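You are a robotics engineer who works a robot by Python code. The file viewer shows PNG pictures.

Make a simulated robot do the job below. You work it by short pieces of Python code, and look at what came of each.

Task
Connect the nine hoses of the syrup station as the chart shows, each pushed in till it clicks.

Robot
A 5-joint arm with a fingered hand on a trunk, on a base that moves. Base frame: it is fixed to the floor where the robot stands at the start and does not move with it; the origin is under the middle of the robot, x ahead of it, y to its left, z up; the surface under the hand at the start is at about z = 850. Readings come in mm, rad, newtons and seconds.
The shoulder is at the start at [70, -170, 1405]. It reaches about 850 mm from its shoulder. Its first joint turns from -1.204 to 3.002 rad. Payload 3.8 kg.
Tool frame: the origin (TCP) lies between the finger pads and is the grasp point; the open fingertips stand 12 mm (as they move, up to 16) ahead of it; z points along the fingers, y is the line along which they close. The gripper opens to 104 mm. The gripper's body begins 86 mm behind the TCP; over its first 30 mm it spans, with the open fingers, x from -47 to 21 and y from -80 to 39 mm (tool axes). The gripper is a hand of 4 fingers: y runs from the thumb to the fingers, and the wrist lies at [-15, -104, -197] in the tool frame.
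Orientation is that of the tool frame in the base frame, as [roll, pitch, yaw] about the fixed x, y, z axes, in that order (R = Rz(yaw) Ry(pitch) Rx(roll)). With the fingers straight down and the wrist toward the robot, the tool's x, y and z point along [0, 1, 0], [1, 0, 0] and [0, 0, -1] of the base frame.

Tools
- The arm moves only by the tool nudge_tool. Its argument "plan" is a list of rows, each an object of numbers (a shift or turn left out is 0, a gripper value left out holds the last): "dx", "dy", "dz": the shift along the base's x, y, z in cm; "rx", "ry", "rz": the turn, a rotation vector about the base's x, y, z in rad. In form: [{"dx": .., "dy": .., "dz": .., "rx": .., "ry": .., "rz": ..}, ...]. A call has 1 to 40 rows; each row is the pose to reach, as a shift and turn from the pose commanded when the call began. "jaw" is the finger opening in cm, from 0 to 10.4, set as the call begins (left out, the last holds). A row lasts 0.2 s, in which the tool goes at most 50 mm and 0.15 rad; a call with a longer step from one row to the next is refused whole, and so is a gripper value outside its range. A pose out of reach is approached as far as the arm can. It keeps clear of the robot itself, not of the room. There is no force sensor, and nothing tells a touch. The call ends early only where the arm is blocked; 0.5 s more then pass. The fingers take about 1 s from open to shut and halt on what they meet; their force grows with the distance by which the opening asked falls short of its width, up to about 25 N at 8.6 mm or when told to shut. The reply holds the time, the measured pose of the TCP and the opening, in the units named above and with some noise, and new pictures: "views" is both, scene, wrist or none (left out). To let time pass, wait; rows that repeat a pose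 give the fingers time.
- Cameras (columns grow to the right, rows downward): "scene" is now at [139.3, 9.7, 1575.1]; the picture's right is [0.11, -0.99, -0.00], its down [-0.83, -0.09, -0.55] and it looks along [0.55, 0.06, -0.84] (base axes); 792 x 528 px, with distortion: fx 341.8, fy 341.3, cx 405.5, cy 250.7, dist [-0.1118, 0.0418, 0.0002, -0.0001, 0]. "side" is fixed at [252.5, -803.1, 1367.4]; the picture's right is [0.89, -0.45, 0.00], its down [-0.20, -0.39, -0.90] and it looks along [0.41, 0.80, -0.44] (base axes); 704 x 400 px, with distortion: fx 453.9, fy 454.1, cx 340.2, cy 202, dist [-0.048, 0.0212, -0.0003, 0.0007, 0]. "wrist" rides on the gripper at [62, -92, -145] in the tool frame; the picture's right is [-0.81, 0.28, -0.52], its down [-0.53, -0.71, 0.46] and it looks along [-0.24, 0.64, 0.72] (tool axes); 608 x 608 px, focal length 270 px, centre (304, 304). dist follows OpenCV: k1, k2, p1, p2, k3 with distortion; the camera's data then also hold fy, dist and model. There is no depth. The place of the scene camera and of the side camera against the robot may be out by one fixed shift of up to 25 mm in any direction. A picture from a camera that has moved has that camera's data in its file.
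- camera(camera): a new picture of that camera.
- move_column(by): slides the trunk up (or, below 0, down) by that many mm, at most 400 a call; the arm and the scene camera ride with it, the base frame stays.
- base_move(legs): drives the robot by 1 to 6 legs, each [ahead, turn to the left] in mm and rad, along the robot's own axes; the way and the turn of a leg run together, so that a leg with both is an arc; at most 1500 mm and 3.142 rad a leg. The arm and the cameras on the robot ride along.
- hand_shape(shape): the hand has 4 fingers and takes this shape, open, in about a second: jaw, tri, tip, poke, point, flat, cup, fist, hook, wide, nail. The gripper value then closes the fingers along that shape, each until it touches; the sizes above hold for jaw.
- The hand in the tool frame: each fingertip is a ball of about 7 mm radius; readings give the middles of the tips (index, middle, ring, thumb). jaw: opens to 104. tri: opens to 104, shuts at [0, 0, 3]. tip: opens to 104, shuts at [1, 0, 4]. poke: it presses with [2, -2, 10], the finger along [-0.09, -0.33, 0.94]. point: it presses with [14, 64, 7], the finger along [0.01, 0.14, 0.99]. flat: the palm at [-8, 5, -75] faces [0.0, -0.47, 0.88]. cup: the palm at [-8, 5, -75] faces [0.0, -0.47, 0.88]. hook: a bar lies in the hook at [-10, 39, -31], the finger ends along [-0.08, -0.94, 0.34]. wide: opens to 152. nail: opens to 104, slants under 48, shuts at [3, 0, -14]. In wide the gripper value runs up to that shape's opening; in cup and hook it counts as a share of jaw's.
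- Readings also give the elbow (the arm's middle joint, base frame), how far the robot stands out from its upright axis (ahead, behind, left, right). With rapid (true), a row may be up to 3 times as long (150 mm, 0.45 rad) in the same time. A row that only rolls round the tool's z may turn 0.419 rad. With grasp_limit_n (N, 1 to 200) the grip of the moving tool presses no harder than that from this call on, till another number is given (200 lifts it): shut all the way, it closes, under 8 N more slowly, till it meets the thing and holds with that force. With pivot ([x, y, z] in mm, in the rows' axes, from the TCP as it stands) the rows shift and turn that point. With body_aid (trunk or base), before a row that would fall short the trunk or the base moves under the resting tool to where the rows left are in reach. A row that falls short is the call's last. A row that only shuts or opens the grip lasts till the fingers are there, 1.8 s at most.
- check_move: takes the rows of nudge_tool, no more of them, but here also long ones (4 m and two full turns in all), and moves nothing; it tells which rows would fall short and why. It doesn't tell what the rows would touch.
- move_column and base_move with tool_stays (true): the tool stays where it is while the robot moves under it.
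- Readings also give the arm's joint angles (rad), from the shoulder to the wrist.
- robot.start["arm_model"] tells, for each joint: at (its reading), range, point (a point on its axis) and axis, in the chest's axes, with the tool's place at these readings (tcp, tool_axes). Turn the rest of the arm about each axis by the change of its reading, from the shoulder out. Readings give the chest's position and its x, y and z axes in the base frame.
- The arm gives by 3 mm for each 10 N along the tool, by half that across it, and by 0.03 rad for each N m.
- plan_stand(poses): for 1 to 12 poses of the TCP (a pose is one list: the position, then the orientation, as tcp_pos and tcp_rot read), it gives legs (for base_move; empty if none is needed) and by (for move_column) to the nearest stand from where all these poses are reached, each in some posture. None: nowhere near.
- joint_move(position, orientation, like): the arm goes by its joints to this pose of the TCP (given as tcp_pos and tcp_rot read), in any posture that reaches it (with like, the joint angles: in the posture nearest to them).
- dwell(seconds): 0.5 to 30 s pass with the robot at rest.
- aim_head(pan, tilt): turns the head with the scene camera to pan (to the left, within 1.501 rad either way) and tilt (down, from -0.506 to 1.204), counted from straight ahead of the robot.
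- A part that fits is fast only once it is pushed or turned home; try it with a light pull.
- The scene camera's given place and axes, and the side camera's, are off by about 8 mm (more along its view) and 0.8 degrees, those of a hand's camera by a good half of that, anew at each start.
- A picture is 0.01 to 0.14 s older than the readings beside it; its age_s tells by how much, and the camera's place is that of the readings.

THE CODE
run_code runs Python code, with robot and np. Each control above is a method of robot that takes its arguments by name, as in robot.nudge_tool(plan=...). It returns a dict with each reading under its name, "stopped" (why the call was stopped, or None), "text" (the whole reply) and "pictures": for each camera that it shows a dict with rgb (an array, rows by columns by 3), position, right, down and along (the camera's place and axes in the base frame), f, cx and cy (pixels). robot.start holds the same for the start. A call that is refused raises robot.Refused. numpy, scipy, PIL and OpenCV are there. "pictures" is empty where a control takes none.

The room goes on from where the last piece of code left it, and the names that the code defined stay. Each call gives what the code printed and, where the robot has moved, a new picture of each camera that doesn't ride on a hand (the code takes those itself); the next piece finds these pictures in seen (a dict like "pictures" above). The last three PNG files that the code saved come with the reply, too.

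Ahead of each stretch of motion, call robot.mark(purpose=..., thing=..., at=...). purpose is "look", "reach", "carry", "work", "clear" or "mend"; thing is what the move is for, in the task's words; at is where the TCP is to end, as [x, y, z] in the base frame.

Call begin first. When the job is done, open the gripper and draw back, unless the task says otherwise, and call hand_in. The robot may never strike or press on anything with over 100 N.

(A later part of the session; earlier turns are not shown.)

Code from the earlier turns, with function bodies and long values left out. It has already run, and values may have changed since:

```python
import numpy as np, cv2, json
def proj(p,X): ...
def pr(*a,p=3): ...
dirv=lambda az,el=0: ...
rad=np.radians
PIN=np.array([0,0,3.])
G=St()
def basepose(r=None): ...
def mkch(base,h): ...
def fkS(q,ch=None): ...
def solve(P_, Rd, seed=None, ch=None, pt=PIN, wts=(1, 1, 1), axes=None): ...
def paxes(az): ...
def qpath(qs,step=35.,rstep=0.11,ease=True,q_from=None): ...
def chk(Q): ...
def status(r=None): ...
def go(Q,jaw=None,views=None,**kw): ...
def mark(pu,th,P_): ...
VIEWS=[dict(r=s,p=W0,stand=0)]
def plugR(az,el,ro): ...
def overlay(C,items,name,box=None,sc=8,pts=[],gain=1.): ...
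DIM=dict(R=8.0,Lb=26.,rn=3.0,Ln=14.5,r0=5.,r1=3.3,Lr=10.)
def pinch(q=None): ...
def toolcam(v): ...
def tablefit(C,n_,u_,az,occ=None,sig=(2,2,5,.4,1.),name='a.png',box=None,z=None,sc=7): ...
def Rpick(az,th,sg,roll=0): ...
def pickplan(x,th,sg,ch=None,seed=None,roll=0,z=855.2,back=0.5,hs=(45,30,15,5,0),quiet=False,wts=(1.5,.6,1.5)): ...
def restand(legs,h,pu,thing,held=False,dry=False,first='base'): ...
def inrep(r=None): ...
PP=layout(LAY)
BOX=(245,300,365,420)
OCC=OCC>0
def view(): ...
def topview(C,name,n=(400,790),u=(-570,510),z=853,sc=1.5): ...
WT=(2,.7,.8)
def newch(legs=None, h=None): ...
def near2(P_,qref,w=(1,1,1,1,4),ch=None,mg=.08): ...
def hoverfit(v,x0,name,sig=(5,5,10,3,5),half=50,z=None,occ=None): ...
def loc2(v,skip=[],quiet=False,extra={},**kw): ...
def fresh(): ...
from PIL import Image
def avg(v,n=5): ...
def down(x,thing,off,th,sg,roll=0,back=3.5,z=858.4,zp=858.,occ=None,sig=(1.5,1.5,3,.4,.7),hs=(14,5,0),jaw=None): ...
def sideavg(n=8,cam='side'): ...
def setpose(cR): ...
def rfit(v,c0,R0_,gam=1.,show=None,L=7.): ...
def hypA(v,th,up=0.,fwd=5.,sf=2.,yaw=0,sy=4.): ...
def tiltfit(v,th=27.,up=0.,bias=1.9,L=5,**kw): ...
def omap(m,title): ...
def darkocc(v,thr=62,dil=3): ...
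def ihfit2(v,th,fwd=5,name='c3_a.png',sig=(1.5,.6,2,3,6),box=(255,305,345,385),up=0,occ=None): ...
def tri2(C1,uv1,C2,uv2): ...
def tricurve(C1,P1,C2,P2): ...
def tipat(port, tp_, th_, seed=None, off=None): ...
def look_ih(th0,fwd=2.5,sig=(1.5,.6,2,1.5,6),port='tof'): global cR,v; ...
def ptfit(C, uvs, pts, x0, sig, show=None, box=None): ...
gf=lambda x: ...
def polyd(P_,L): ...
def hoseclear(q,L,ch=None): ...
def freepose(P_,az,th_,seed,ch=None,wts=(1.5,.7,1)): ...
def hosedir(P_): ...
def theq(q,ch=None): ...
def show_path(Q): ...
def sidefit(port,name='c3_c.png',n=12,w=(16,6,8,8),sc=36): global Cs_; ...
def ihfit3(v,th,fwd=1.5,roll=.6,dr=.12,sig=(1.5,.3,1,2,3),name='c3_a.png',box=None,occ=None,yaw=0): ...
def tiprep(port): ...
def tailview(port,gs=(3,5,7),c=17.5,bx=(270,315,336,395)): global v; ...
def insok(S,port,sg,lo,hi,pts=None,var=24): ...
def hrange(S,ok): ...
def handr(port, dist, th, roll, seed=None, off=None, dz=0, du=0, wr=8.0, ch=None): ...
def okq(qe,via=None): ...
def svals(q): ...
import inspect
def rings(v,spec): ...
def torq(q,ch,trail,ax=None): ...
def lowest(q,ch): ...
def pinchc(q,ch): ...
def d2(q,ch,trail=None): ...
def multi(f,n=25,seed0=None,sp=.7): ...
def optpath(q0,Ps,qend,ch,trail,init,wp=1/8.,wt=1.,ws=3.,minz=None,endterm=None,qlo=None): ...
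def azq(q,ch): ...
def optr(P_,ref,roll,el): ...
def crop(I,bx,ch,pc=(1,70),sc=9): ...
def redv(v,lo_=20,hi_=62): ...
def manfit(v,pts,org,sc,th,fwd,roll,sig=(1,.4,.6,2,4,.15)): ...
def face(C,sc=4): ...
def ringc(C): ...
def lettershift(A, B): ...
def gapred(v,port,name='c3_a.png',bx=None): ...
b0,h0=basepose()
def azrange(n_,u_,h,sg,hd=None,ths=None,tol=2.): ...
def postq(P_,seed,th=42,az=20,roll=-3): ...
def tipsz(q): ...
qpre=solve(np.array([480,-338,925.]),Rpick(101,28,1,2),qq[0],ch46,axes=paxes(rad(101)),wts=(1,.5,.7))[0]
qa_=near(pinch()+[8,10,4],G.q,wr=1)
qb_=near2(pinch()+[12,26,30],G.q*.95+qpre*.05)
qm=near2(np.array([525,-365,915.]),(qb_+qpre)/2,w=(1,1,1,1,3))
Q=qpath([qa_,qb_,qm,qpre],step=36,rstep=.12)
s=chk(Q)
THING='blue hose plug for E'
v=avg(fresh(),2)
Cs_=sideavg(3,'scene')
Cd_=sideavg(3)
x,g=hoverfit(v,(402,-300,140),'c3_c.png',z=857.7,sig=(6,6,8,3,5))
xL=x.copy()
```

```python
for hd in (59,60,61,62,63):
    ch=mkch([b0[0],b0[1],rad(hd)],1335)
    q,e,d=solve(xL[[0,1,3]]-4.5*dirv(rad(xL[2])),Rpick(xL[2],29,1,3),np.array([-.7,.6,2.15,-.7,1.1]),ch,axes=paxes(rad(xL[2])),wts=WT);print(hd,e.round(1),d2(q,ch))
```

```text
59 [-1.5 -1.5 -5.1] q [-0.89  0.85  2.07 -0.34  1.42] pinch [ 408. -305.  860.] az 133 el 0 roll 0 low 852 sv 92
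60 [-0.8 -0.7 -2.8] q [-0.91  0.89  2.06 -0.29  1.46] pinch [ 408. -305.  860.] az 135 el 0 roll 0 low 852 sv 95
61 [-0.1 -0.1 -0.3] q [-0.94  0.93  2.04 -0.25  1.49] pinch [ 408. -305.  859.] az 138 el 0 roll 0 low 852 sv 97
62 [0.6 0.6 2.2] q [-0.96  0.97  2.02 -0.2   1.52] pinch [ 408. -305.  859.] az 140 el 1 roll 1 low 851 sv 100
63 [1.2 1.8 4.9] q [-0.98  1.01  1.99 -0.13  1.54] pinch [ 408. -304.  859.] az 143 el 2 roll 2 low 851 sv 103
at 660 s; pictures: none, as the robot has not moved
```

```python
restand([[0,rad(60.6)-b0[2]]],None,'reach',THING);newch(legs=True);G.ch=mkch([24.6,-389.3,basepose()[0][2]],1335.);status()
OFFh=np.array([-3.,0.,2.6])
qs=pickplan(xL[:3]-[OFFh[0],OFFh[1],0],29,1,roll=3,z=858.6-OFFh[2],back=4.5,hs=(22,0),wts=WT,seed=np.array([-.93,.92,2.04,-.26,1.48]));print(d2(qs[0],G.ch))
Q=qpath([qs[0]],step=30,rstep=.09);s=chk(Q);print(len(Q),s,[round(lowest(q,G.ch)) for q in Q])
if 'every' in s:
    mark('reach',THING,fkS(Q[-1])[0]);r=go(Q,jaw=2.6,views='wrist');v=loc2(view())
    x,g=hoverfit(v,xL[:3],'c3_a.png',z=858.5,sig=(3,3,4,1.2,3))
```

```text
restand clear {} end [  24.6 -389.3] 60.6
t 661.3 stop None pinch [ 449.3 -227.3  927.4] err [-20.8  51.5   2.5] [0.3  0.54 7.43] gap 27.1 dq [-0.014  0.002 -0.004  0.022  0.008] base [  24.6 -389.3] 53.54 1335.0
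stand [  24.8 -389.5] 60.59 1335.0 raw [  24.8 -389.5 1340.8]
t 661.3 stop None pinch [ 449.3 -227.3  927.4] err [-3.3 -2.3  2.5] [0.26 0.56 0.38] gap 27.1 dq [-0.014  0.002 -0.004  0.022  0.008] base [  24.6 -389.3] 60.59 1335.0
pick q [-0.92  0.9   2.03 -0.27  1.47] err roll,pitch,yaw [-0.6 -0.6 -2.2] 0.22
q [-0.98  1.1   2.1  -0.29  1.61] pinch [ 411. -304.  878.] az 140 el 0 roll 3 low 869 sv 90
8 every row is in reach [914, 906, 897, 889, 882, 875, 872, 870]
t 663.4 stop None pinch [ 407.5 -306.6  880.5] err [-4.1 -2.1  2.8] [-0.02  0.7   0.24] gap 26.1 dq [-0.011  0.002 -0.002  0.014  0.004] base [  24.6 -389.3] 60.59 1335.0
marks A B maxres 0.02 d [ 0.1 -0.2 -0.2  0.   0.3 -0.6] pinch [ 408.3 -307.1  881. ] off [-3.  -2.6  3.3]
table fit [ 405.1 -302.6  139.1  858.3    2.6    0.3] 240.5
at 663 s; pictures: scene, side, c3_a.png
```

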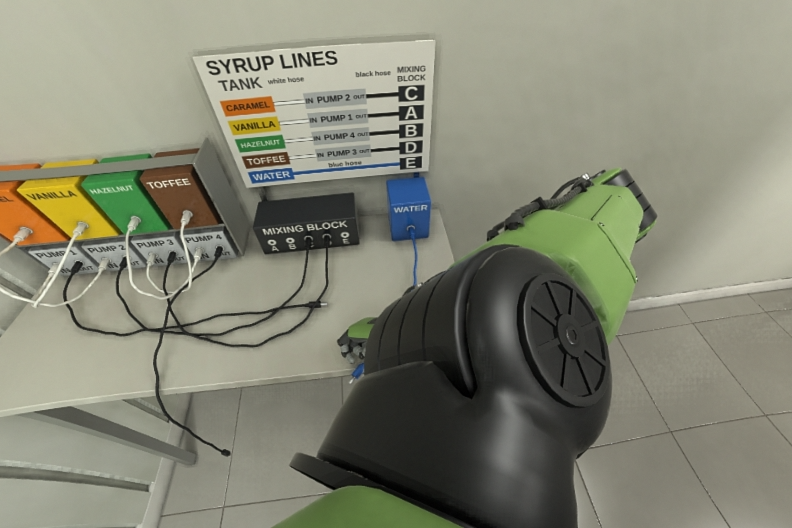

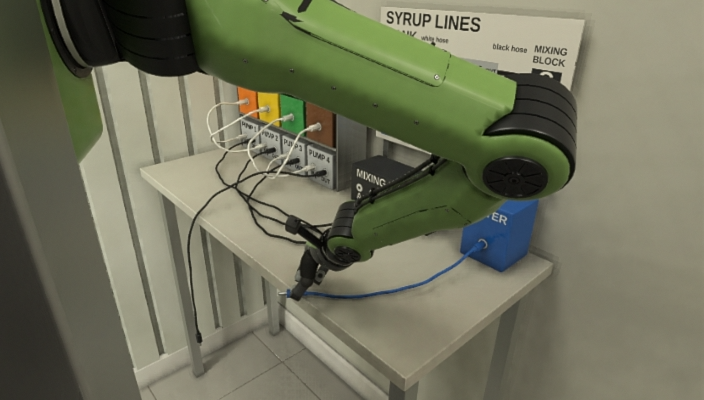

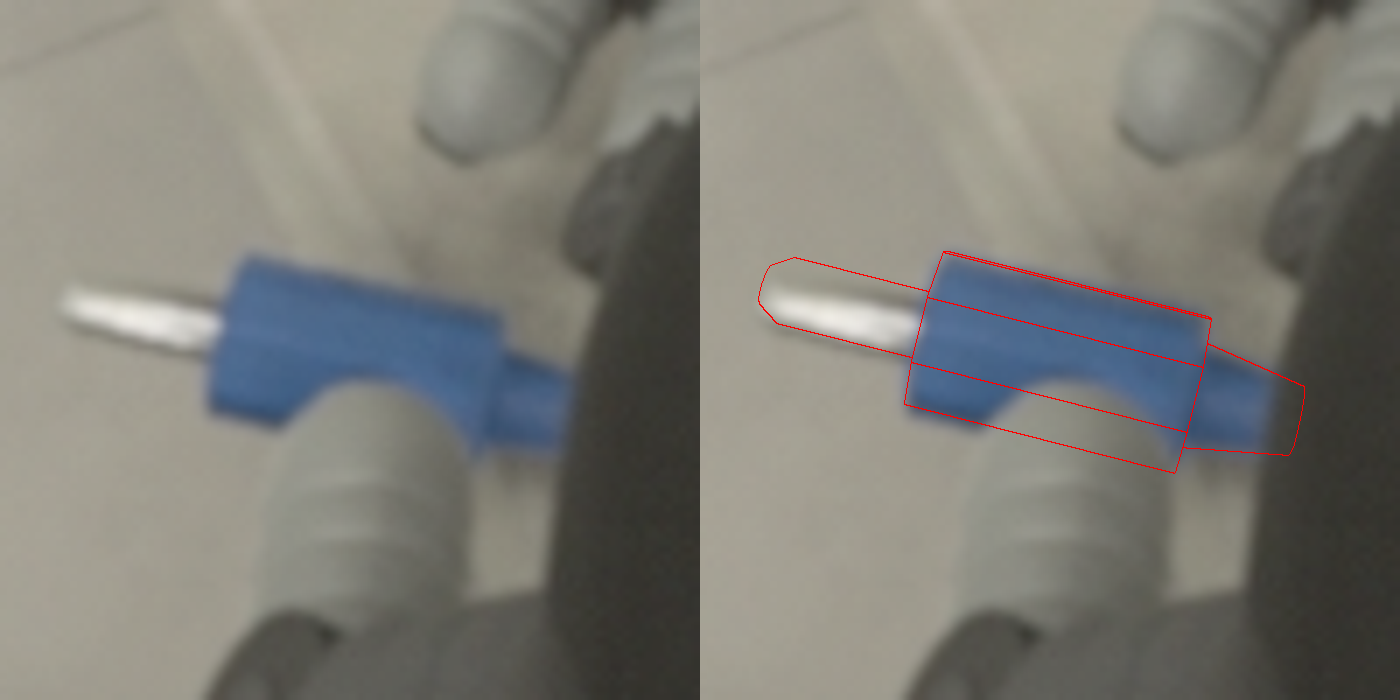

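```python
vprev=[w for w in VIEWS if 'E' in w.get('obs',{})][-1]
def rayx(As,Ps_):
    M=np.zeros((3,3));b_=np.zeros(3)
    for a_,p_ in zip(As,Ps_):
        d=(p_-a_)/np.linalg.norm(p_-a_);Pm=np.eye(3)-np.outer(d,d);M+=Pm;b_+=Pm@a_
    return np.linalg.solve(M,b_)
print(vprev['C']['position'].round(),v['C']['position'].round(),rayx([vprev['C']['position'],v['C']['position']],[xL[[0,1,3]],x[[0,1,3]]]))
x,g,v=down(x,THING,v['off'].copy(),30.5,1,roll=3,back=4.5,z=858.2,zp=858.3,occ=OCC,sig=(1.5,1.5,3,.6,2),jaw=2.4)
```

```text
[ 386. -308. 1062.] [ 363. -366. 1023.] [ 405.5  -301.74  856.14]
pick q [-0.91  0.88  2.02 -0.25  1.47] err roll,pitch,yaw [-0.9 -1.1 -3.5] 0.32
t 664.3 stop None pinch [ 408.7 -306.2  858.8] err [-2.9 -3.   3.7] [0.01 0.3  0.2 ] gap 23.5 dq [-0.009 -0.006 -0.004  0.013 -0.006] base [  24.6 -389.3] 60.59 1335.0
marks A B E m3 maxres 0.68 d [-0.6 -0.4 -0.7 -1.4  0.6  0.4] pinch [ 408.6 -305.2  858.1] off [-3. -2.  3.]
table fit [ 401.7 -304.7  143.4  858.4    1.4    0.2] 206.3
tips z [857.7, 858.6] tips-plug (fwd,left,up) [-6.2 -4.3 -0.2] PIN-plug [-5.8 -3.7 -0.3]
at 664 s; pictures: scene, side, c3_a.png
```

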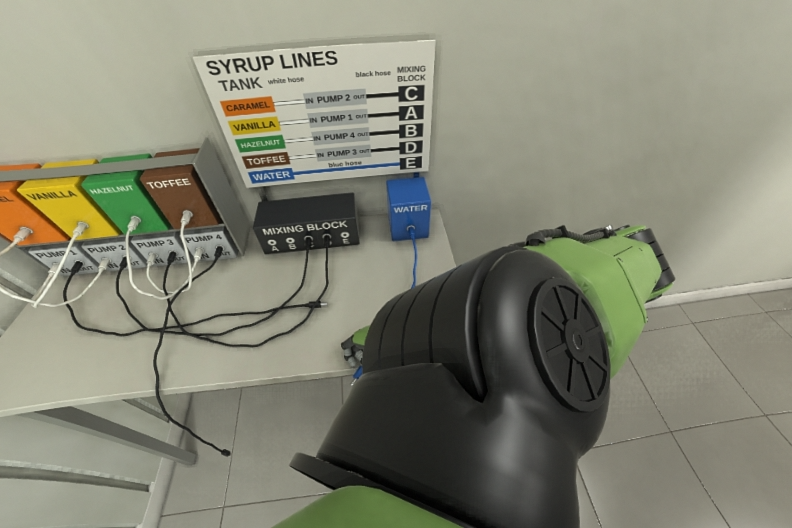

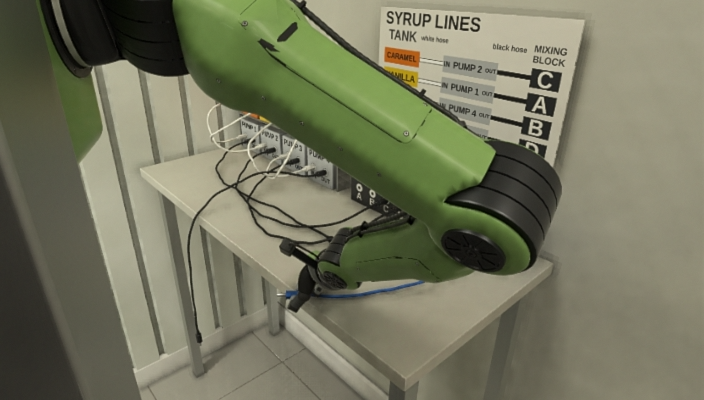

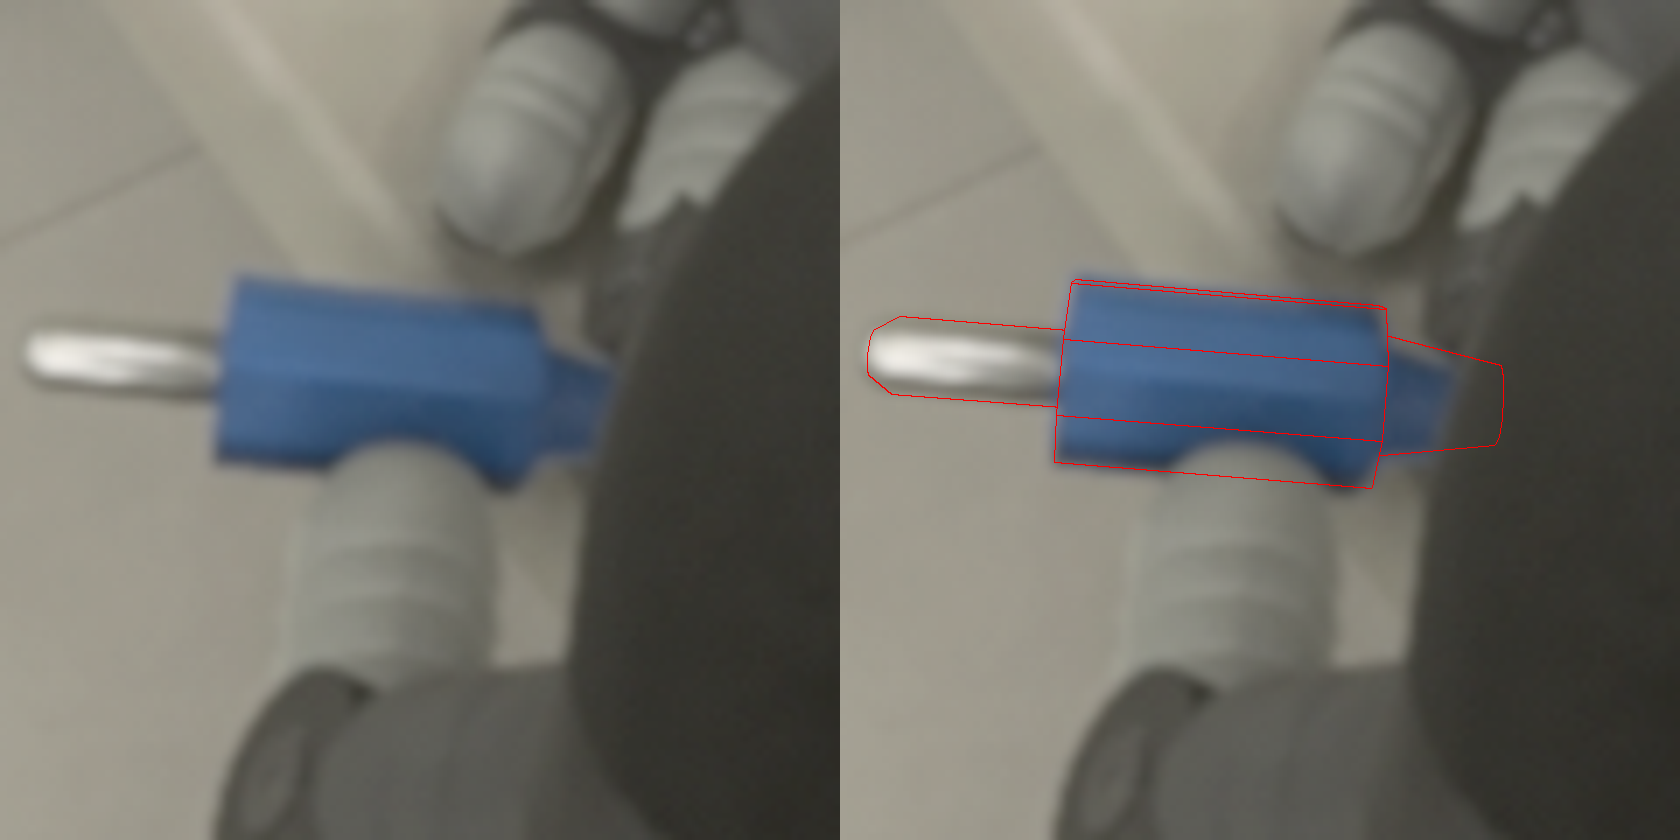

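```python
v=avg(v,6);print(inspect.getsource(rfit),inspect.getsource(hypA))
for z_ in (853,856):
    x2,g2=tablefit(v['C'],402.5,-303.5,143,OCC,box=BOX,name='c3_a.png' if z_==853 else None,z=z_,sig=(2,2,3,3,4),sc=7)
Cd_=sideavg(8);uv=proj(Cd_,[g2[0]])[0].round().astype(int);bx=(uv[0]-24,uv[1]-18,uv[0]+26,uv[1]+20);Tp,TR=v['T'];ft=np.array(r['fingertips'])
overlay(Cd_,[g2],'c3_b.png',box=bx,sc=16,gain=1.3,pts=[[[412,u_,850]] for u_ in range(-340,-260,10)]+[[Tp+TR@ft[3]]])
```

```text
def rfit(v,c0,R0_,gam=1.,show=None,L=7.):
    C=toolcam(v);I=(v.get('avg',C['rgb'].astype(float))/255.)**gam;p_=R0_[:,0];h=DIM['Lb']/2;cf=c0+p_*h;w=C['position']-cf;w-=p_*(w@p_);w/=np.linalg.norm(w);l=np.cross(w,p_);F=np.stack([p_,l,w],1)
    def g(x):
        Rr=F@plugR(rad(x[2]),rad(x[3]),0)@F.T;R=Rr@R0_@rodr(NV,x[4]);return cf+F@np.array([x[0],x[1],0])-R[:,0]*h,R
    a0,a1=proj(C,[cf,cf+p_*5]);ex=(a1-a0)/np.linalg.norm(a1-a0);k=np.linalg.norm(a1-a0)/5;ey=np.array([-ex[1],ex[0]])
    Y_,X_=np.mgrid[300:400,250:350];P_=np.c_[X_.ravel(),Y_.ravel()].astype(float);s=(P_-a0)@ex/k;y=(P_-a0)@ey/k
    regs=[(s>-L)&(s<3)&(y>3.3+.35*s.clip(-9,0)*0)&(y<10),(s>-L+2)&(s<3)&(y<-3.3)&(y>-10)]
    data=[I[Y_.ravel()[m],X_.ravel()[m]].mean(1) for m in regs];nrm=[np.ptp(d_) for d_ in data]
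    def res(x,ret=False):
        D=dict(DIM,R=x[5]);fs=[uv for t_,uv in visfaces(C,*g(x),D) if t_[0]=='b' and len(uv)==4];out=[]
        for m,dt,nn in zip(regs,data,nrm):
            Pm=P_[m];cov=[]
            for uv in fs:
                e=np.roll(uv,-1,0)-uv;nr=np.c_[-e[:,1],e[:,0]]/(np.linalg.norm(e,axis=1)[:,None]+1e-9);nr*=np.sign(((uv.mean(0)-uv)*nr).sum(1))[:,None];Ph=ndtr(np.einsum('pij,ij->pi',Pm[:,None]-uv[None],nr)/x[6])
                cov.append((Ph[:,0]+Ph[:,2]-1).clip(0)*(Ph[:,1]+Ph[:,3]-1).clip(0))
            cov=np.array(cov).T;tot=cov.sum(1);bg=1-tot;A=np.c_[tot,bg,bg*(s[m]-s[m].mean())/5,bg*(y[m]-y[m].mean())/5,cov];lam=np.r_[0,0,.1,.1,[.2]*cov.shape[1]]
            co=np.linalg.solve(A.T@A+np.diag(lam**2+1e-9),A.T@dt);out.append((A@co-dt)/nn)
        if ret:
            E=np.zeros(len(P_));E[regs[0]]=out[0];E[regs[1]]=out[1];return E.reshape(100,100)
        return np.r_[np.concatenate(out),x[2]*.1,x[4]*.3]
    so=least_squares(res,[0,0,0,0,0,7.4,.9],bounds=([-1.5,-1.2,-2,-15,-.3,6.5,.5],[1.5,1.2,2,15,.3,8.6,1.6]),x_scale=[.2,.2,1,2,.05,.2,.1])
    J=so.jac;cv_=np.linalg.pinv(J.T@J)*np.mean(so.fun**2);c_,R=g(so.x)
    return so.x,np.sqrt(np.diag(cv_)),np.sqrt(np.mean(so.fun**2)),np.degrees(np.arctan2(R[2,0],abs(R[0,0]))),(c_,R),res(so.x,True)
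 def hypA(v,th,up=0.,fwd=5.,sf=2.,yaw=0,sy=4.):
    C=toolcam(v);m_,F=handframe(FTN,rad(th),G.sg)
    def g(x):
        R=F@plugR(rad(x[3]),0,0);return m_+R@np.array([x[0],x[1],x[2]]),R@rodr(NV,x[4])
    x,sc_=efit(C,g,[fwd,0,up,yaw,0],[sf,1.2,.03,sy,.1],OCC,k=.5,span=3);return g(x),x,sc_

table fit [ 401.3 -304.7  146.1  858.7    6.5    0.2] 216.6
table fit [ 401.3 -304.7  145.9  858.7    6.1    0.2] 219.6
at 664 s; pictures: c3_a.png, c3_b.png
```

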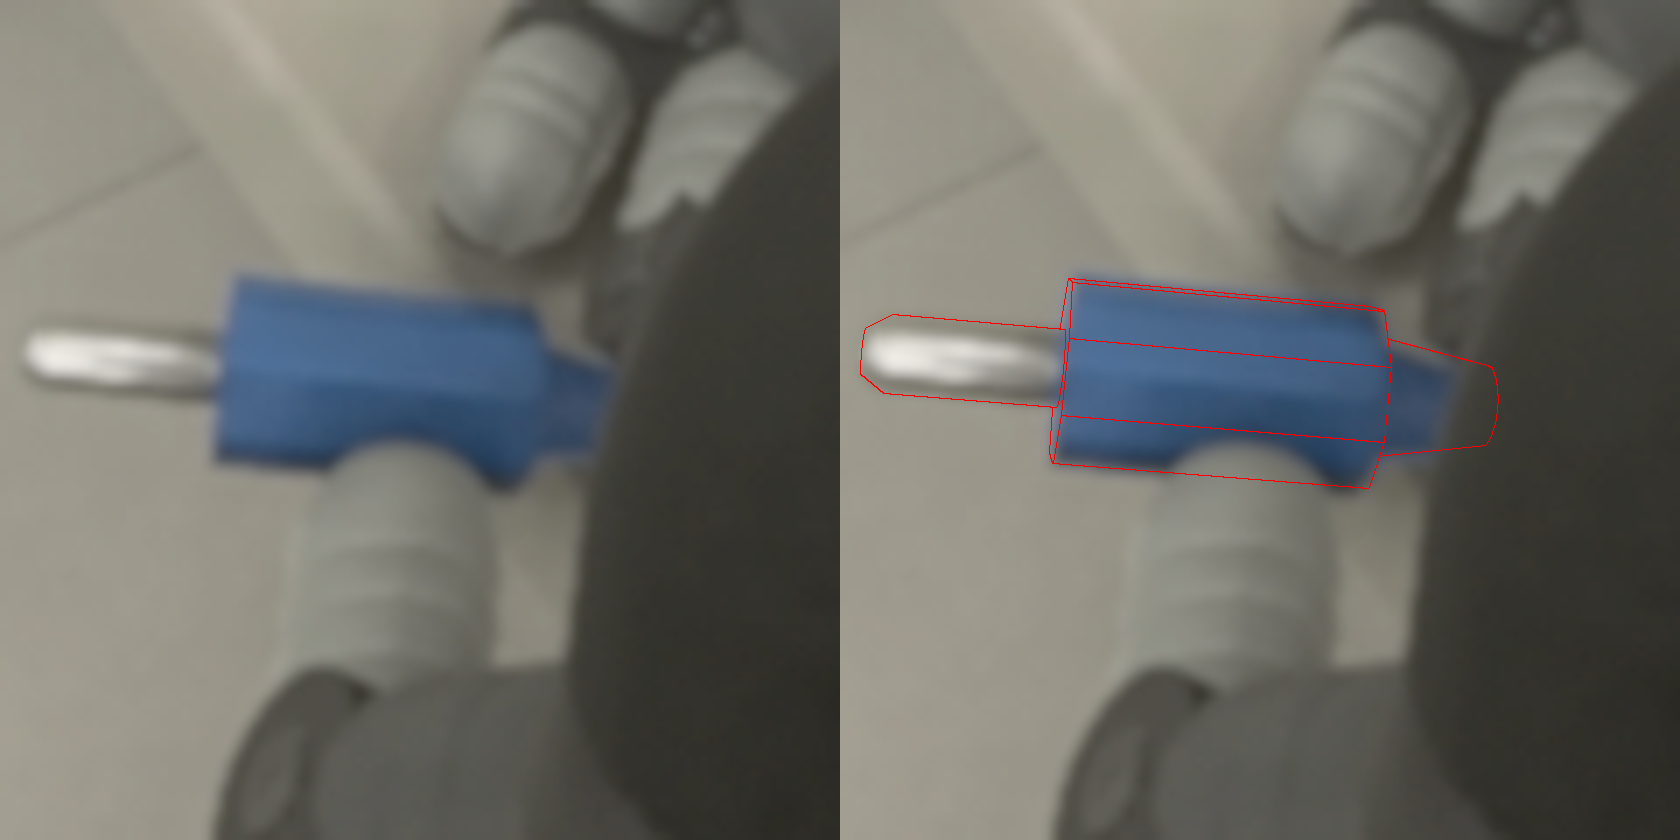

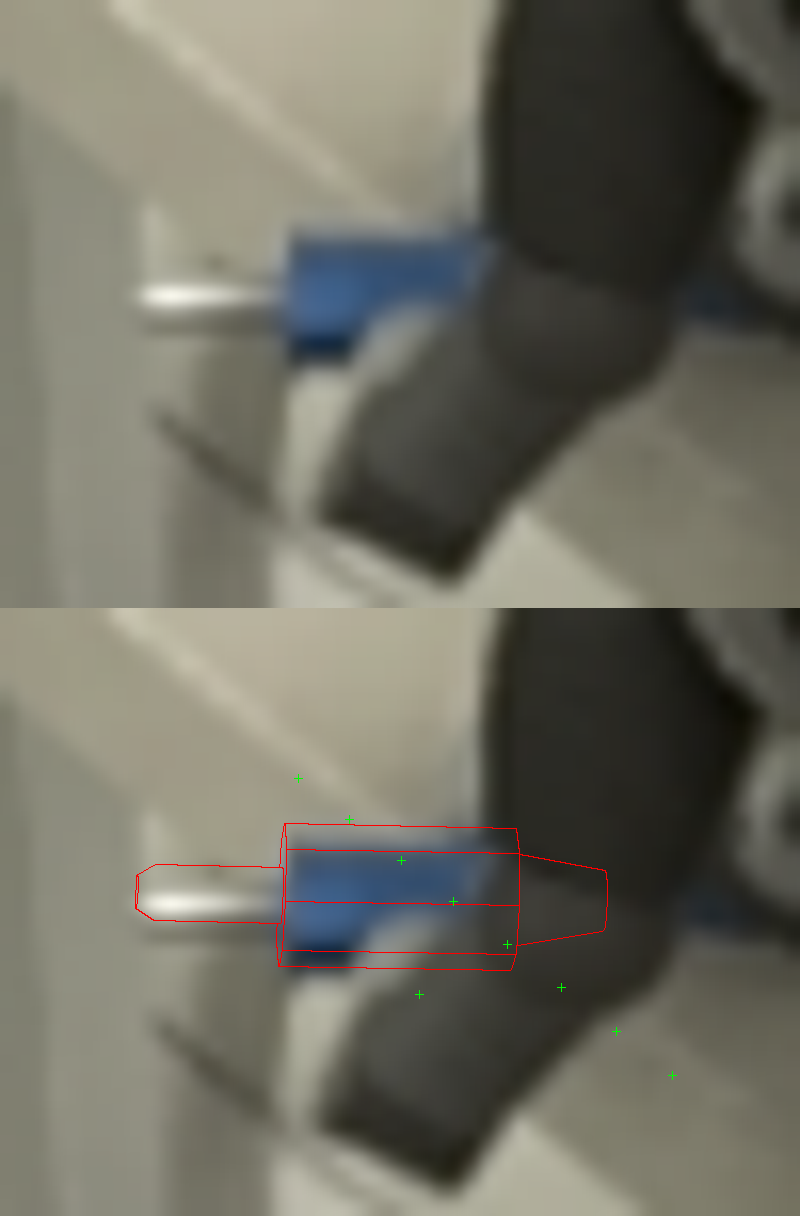

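```python
P0=pinch();q1_=solve(P0+[5,6.5,-.1],Rpick(137,30.5,1,3),G.q,axes=paxes(rad(137)),wts=WT)[0];q2_=solve(P0+[10.5,13.5,-.1],Rpick(136,30.5,1,3),q1_,axes=paxes(rad(136)),wts=WT)[0]
Q=qpath([q1_,q2_],step=7,ease=False);print(chk(Q),d2(q2_,G.ch))
mark('mend',THING,fkS(Q[-1])[0]);r=go(Q,views='wrist');v=avg(loc2(view()),4);Tp,TR=v['T']
x,g=tablefit(v['C'],411.5,-292,139,OCC,box=BOX,name='c3_a.png',z=858,sig=(2,2,3,1.5,3),sc=7)
ft=np.array(r['fingertips']);tp=[Tp+TR@ft[i] for i in(0,3)];A=plugR(rad(x[2]),0,0);pr('tips z',[round(float(t_[2]),1) for t_ in tp],'tips-plug',A.T@((tp[0]+tp[1])/2-g[0]),'PIN-plug',A.T@(Tp+TR@PIN-g[0]),p=1)
Cd_=sideavg(6);uv=proj(Cd_,[g[0]])[0].round().astype(int);bx=(uv[0]-24,uv[1]-18,uv[0]+26,uv[1]+20)
overlay(Cd_,[g],'c3_b.png',box=bx,sc=16,gain=1.3,pts=[[[412,u_,850]] for u_ in range(-340,-260,10)]+[[Tp+TR@ft[3]]])
```

```text
every row is in reach q [-0.86  0.84  2.03 -0.32  1.49] pinch [ 422. -290.  855.] az 131 el 1 roll 0 low 847 sv 96
t 665.6 stop None pinch [ 419.5 -293.6  859.1] err [-2.6 -3.6  3.9] [0.05 0.5  0.08] gap 23.7 dq [-0.01  -0.002 -0.003  0.013  0.002] base [  24.6 -389.3] 60.59 1335.0
marks A B E m2 m3 lE maxres 0.57 d [-0.3  0.4 -0.4 -0.4  0.1  0.6] pinch [ 419.8 -292.4  858.2] off [-2.2 -2.4  3. ]
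table fit [ 412.3 -289.9  136.7  859.3    8.8    0.2] 234.9
tips z [857.9, 858.7] tips-plug [-7.5 -3.8 -1. ] PIN-plug [-7.1 -3.3 -1.1]
at 666 s; pictures: scene, side, c3_a.png, c3_b.png
```

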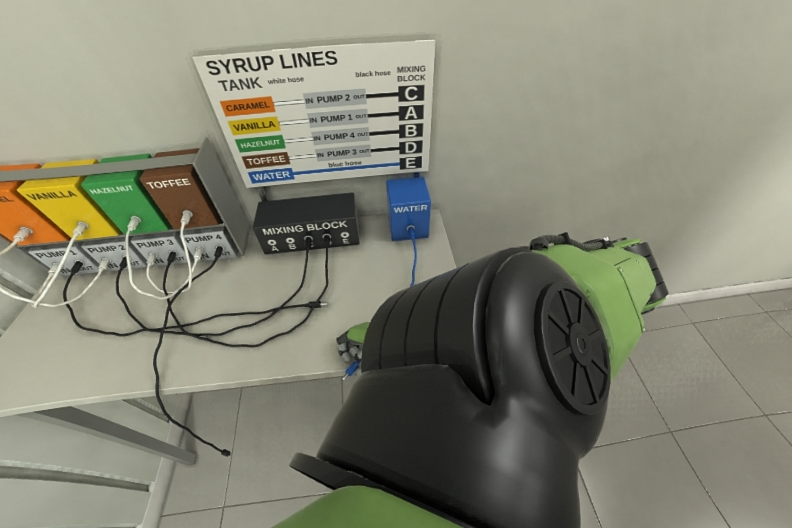

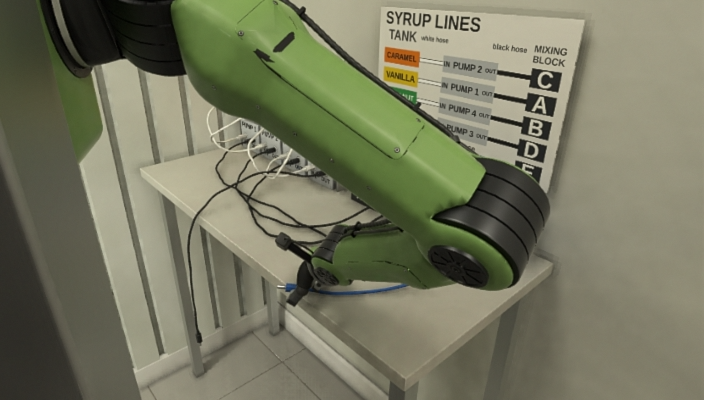

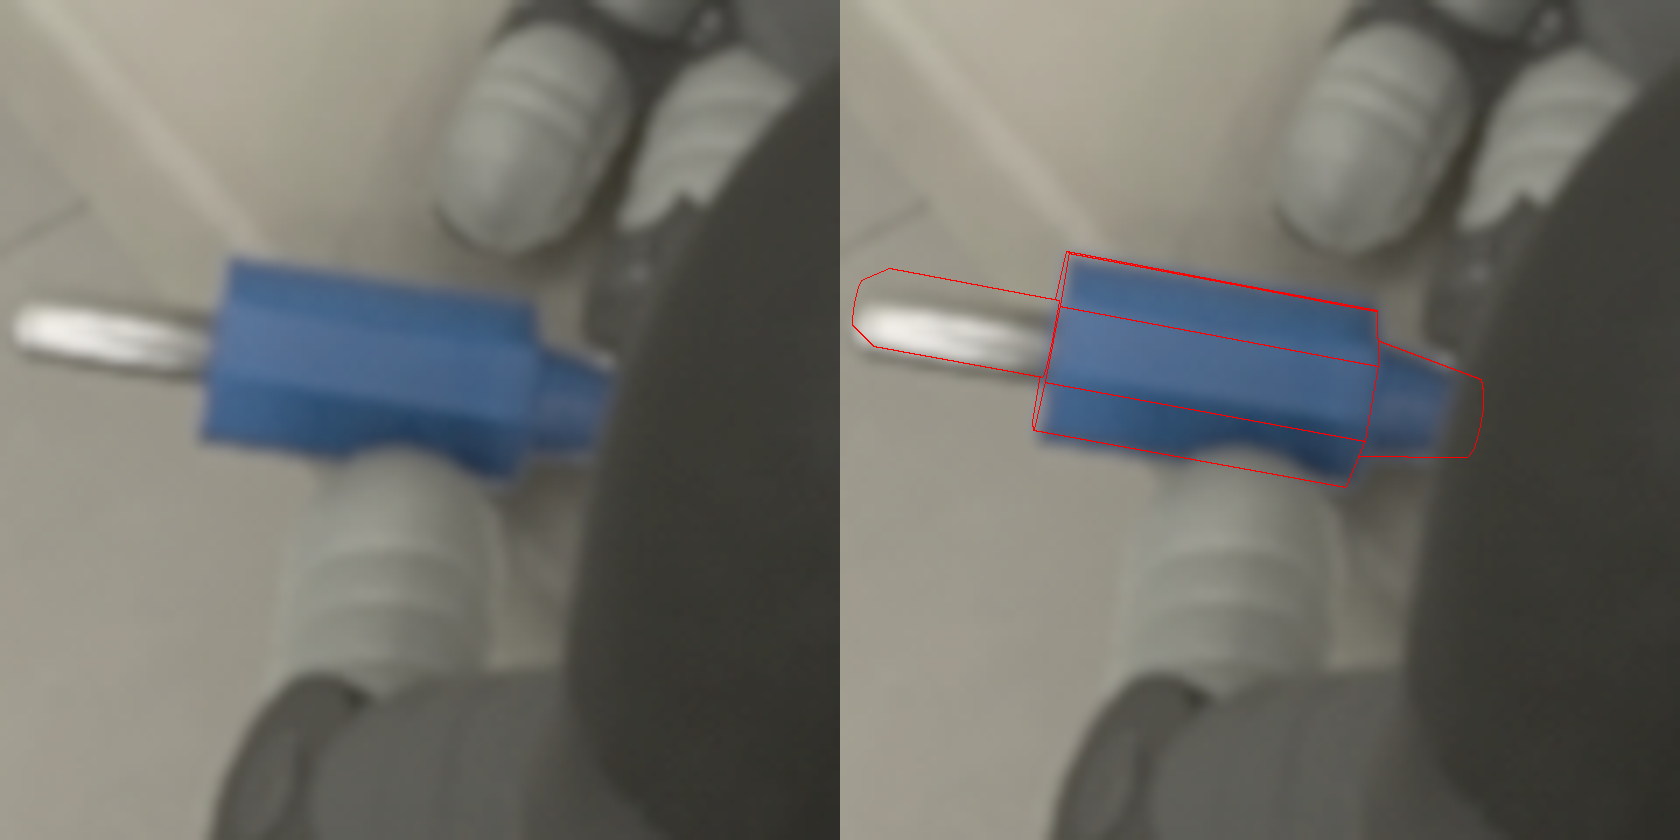

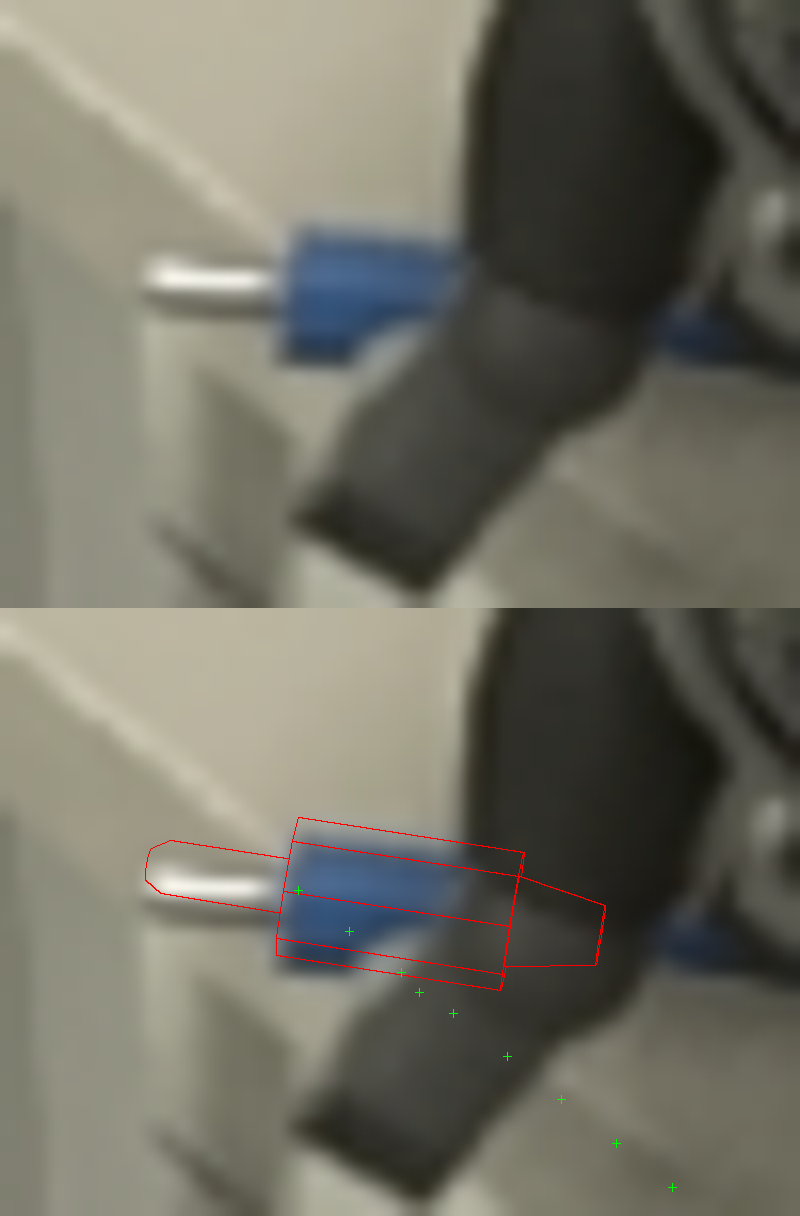

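```python
A=plugR(rad(137),0,0);P1=pinch()+A@[2.6,1.5,-.35]
q,e,d=solve(P1,Rpick(138,29,1,2.5),G.q,axes=paxes(rad(138)),wts=(2,.45,1.));print(e.round(1),d2(q,G.ch),chk([q]))
mark('reach',THING,fkS(q)[0]);r=go([q,q,q],jaw=0,grasp_limit_n=6,views='wrist');v=avg(loc2(view()),5)
cR,th_=tiltfit(v,30,up=-.5,bias=1.2);setpose(cR);inrep(v['r']);overlay(toolcam(v),[cR],'c3_a.png',box=BOX,sc=7,gain=1.4);Tp,TR=v['T'];print((Tp+TR@G.c).round(1),np.degrees(np.arcsin((TR@G.ax)[2])))
```

```text
[-1.8 -4.7 -4. ] q [-0.85  0.82  2.06 -0.4   1.37] pinch [ 419. -290.  855.] az 133 el -3 roll -2 low 847 sv 91 every row is in reach
t 666.9 stop None pinch [ 416.5 -292.5  858.7] err [-2.7 -2.8  3.5] [0.24 0.59 0.13] gap 10.5 dq [-0.01  -0.004 -0.006  0.019  0.001] base [  24.6 -389.3] 60.59 1335.0
marks A B E m3 maxres 0.63 d [-0.2 -0.6 -0.4 -1.5  0.3 -0.5] pinch [ 416.8 -292.1  857.7] off [-2.3 -2.4  2.5]
theta 30 fit [ 4.1  2.1 -0.5 -5.3  0.1] 225 rfit [ 1.3  0.8  1.9 14.1  0.   7.7  0.8] rms 0.073
theta 14.2 fit [ 5.5  2.3 -0.5  4.3  0.1] 236 rfit [-0.2  0.1  2.  -5.3 -0.   8.1  1. ] rms 0.075
-> theta 22.1 [ 5.   2.2 -0.5 -0.7  0.1]
plug centre vs tips (fwd,left,up) [ 4.4 -0.9 -0.4] yaw -1.9 theta 21.9 tip dist 26.8
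[ 411.9 -289.9  857.3] 2.732690360136168
at 667 s; pictures: scene, side, c3_a.png
```

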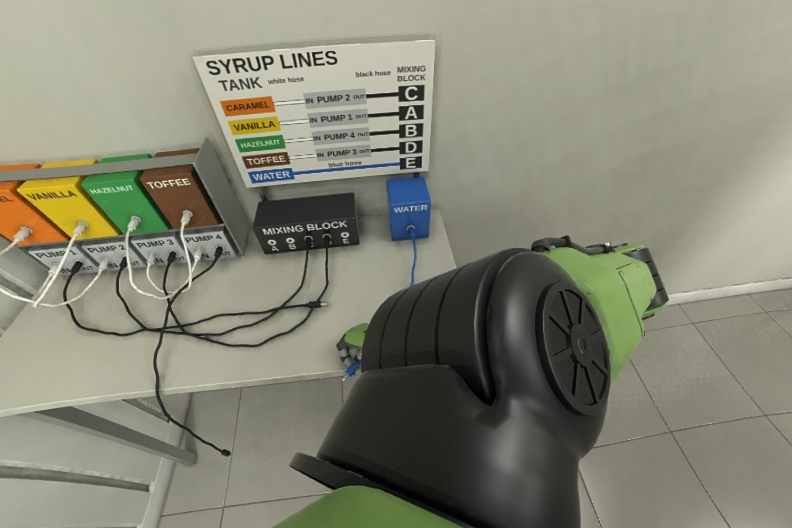

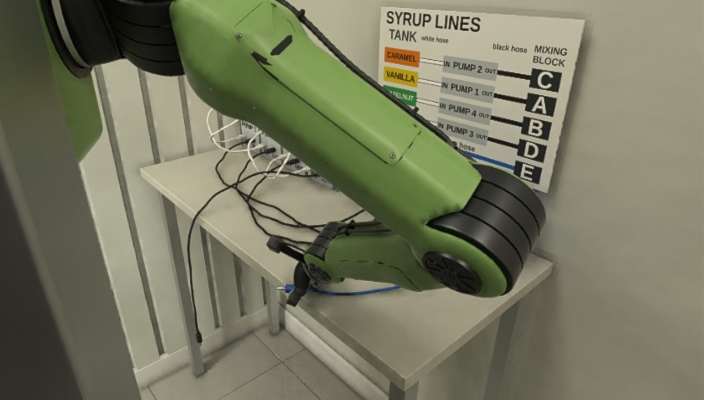

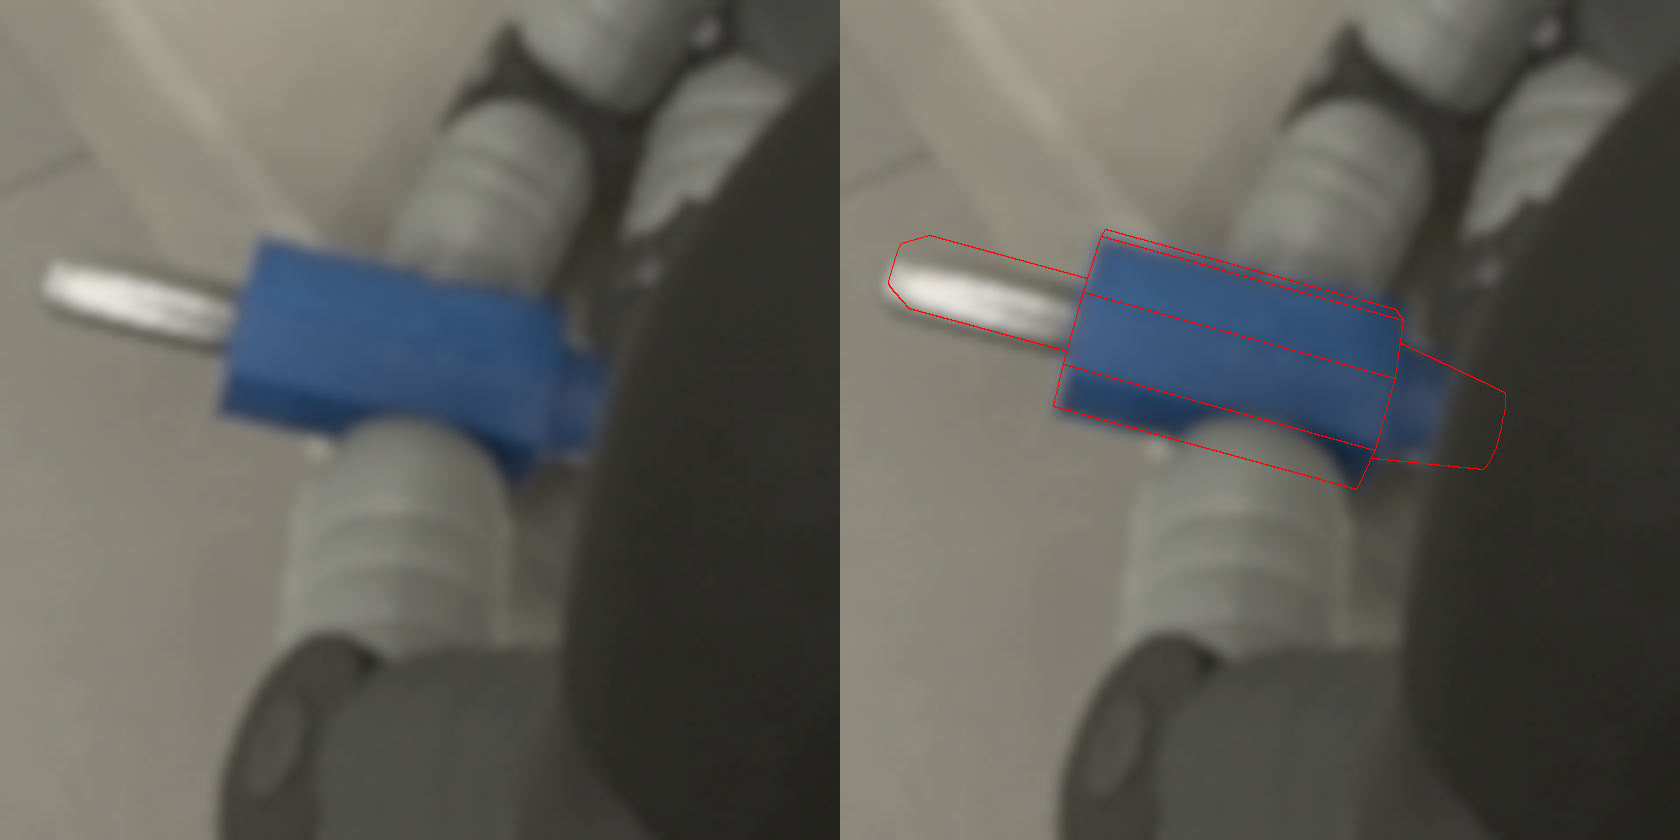

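```python
from scipy.optimize import minimize
def bluev(v):
    I=v['avg'];g_=np.clip((I[...,2]-I[...,0]+15)*3,0,255).astype(np.uint8);w=dict(v);w['p']=dict(v['p']);w['p']['rgb']=np.dstack([g_]*3);return w
DIM.update(R=7.9)
cR,x_,sc_=hypA(bluev(v),24,-.3);print(x_,sc_);setpose(cR);inrep(v['r']);overlay(toolcam(v),[cR],'c3_a.png',box=BOX,sc=7,gain=1.4)
EIW=3.5e5
def elast(A,tA,B,tB,L,x0=None,N=22,floor=853.5):
    # hose from A (leaving along tA) to B (arriving along tB); returns nodes, and the moment on the plug at B about B (units: weight per mm * mm^2)
    ds=L/N
    if x0 is None:
        s=np.linspace(0,1,200)[:,None];best=None
        for k in np.linspace(.1,3,30):
            P_=(2*s**3-3*s**2+1)*A+(s**3-2*s**2+s)*tA*L*k+(3*s**2-2*s**3)*B+(s**3-s**2)*tB*L*k;l=np.r_[0,np.cumsum(np.linalg.norm(np.diff(P_,axis=0),axis=1))]
            if best is None or abs(l[-1]-L)<best[0]: best=(abs(l[-1]-L),P_,l)
        P_=np.c_[[np.interp(np.linspace(0,best[2][-1],N+1),best[2],best[1][:,i]) for i in range(3)]].T;x0=P_[1:-1]
    kb=EIW/ds;ks=4000.;kf=40.
    def E(x):
        P_=np.vstack([A,x.reshape(-1,3),B]);e=np.diff(P_,axis=0);l=np.linalg.norm(e,axis=1);t=e/l[:,None];T=np.vstack([tA,t,tB]);d=np.diff(T,axis=0);wg=np.r_[2,np.ones(N-1),2]
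        pen=(floor-P_[1:-1,2]).clip(0)*(P_[1:-1,0]>412)
        en=.5*kb*(wg*(d**2).sum(1)).sum()+.5*ks*((l-ds)**2).sum()+ds*(P_[1:-1,2]-850).sum()+.5*kf*(pen**2).sum()
        gt=kb*(wg[:-1,None]*d[:-1]-wg[1:,None]*d[1:]);ge=(gt-t*(gt*t).sum(1)[:,None])/l[:,None]+ks*(l-ds)[:,None]*t
        g=ge[:-1]-ge[1:];g[:,2]+=ds-kf*pen;E.F=-ge[-1]-np.array([0,0,ds/2]);E.M=np.cross(tB,-2*kb*d[-1]);return en/1000,g.ravel()/1000
    so=minimize(E,np.ravel(x0),jac=True,method='L-BFGS-B',options=dict(maxiter=3000,maxcor=30,ftol=1e-13,gtol=1e-6));E(so.x)
    return so.x.reshape(-1,3),E.F.copy(),E.M.copy()
def hosetorq(q,ch,A,tA,L,x0=None):
    p_,R=fkS(q,ch);a_=R@G.ax;c_=p_+R@G.c;B=c_-22.75*a_;X,F,M=elast(np.array(A,float),np.array(tA,float),B,a_,L,x0);Pp=p_+R@PIN
    Mt=M+np.cross(B-Pp,F);y=R@G.Rp[:,1];return X,-(Mt@y)/1000,np.linalg.norm(Mt)/1000,np.linalg.norm(F)
WT0=(PP['W']-[36,0,0],(-1,0,0));AXP=G.ax.copy()
for L in (335,342,350):
    X,tq,Mt,F=hosetorq(G.q,G.ch,*WT0,L);print(L,round(tq,1),round(Mt,1),round(F),X[::4].round().tolist())
```

```text
[ 5.28  2.01 -0.32  1.29  0.08] 647.1006603728626
plug centre vs tips (fwd,left,up) [ 4.6 -0.9 -0.2] yaw 0.1 theta 23.7 tip dist 26.8
335 1.5 1.8 56 [[698.0, -456.0, 894.0], [642.0, -444.0, 872.0], [589.0, -420.0, 855.0], [537.0, -389.0, 853.0], [488.0, -353.0, 853.0], [441.0, -314.0, 854.0]]
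342 1.6 1.7 54 [[698.0, -457.0, 893.0], [640.0, -451.0, 871.0], [584.0, -433.0, 854.0], [531.0, -400.0, 853.0], [484.0, -359.0, 853.0], [441.0, -314.0, 854.0]]
350 1.7 2.3 68 [[697.0, -457.0, 893.0], [638.0, -457.0, 870.0], [579.0, -443.0, 854.0], [525.0, -410.0, 853.0], [481.0, -364.0, 853.0], [441.0, -315.0, 854.0]]
at 667 s; pictures: c3_a.png
```

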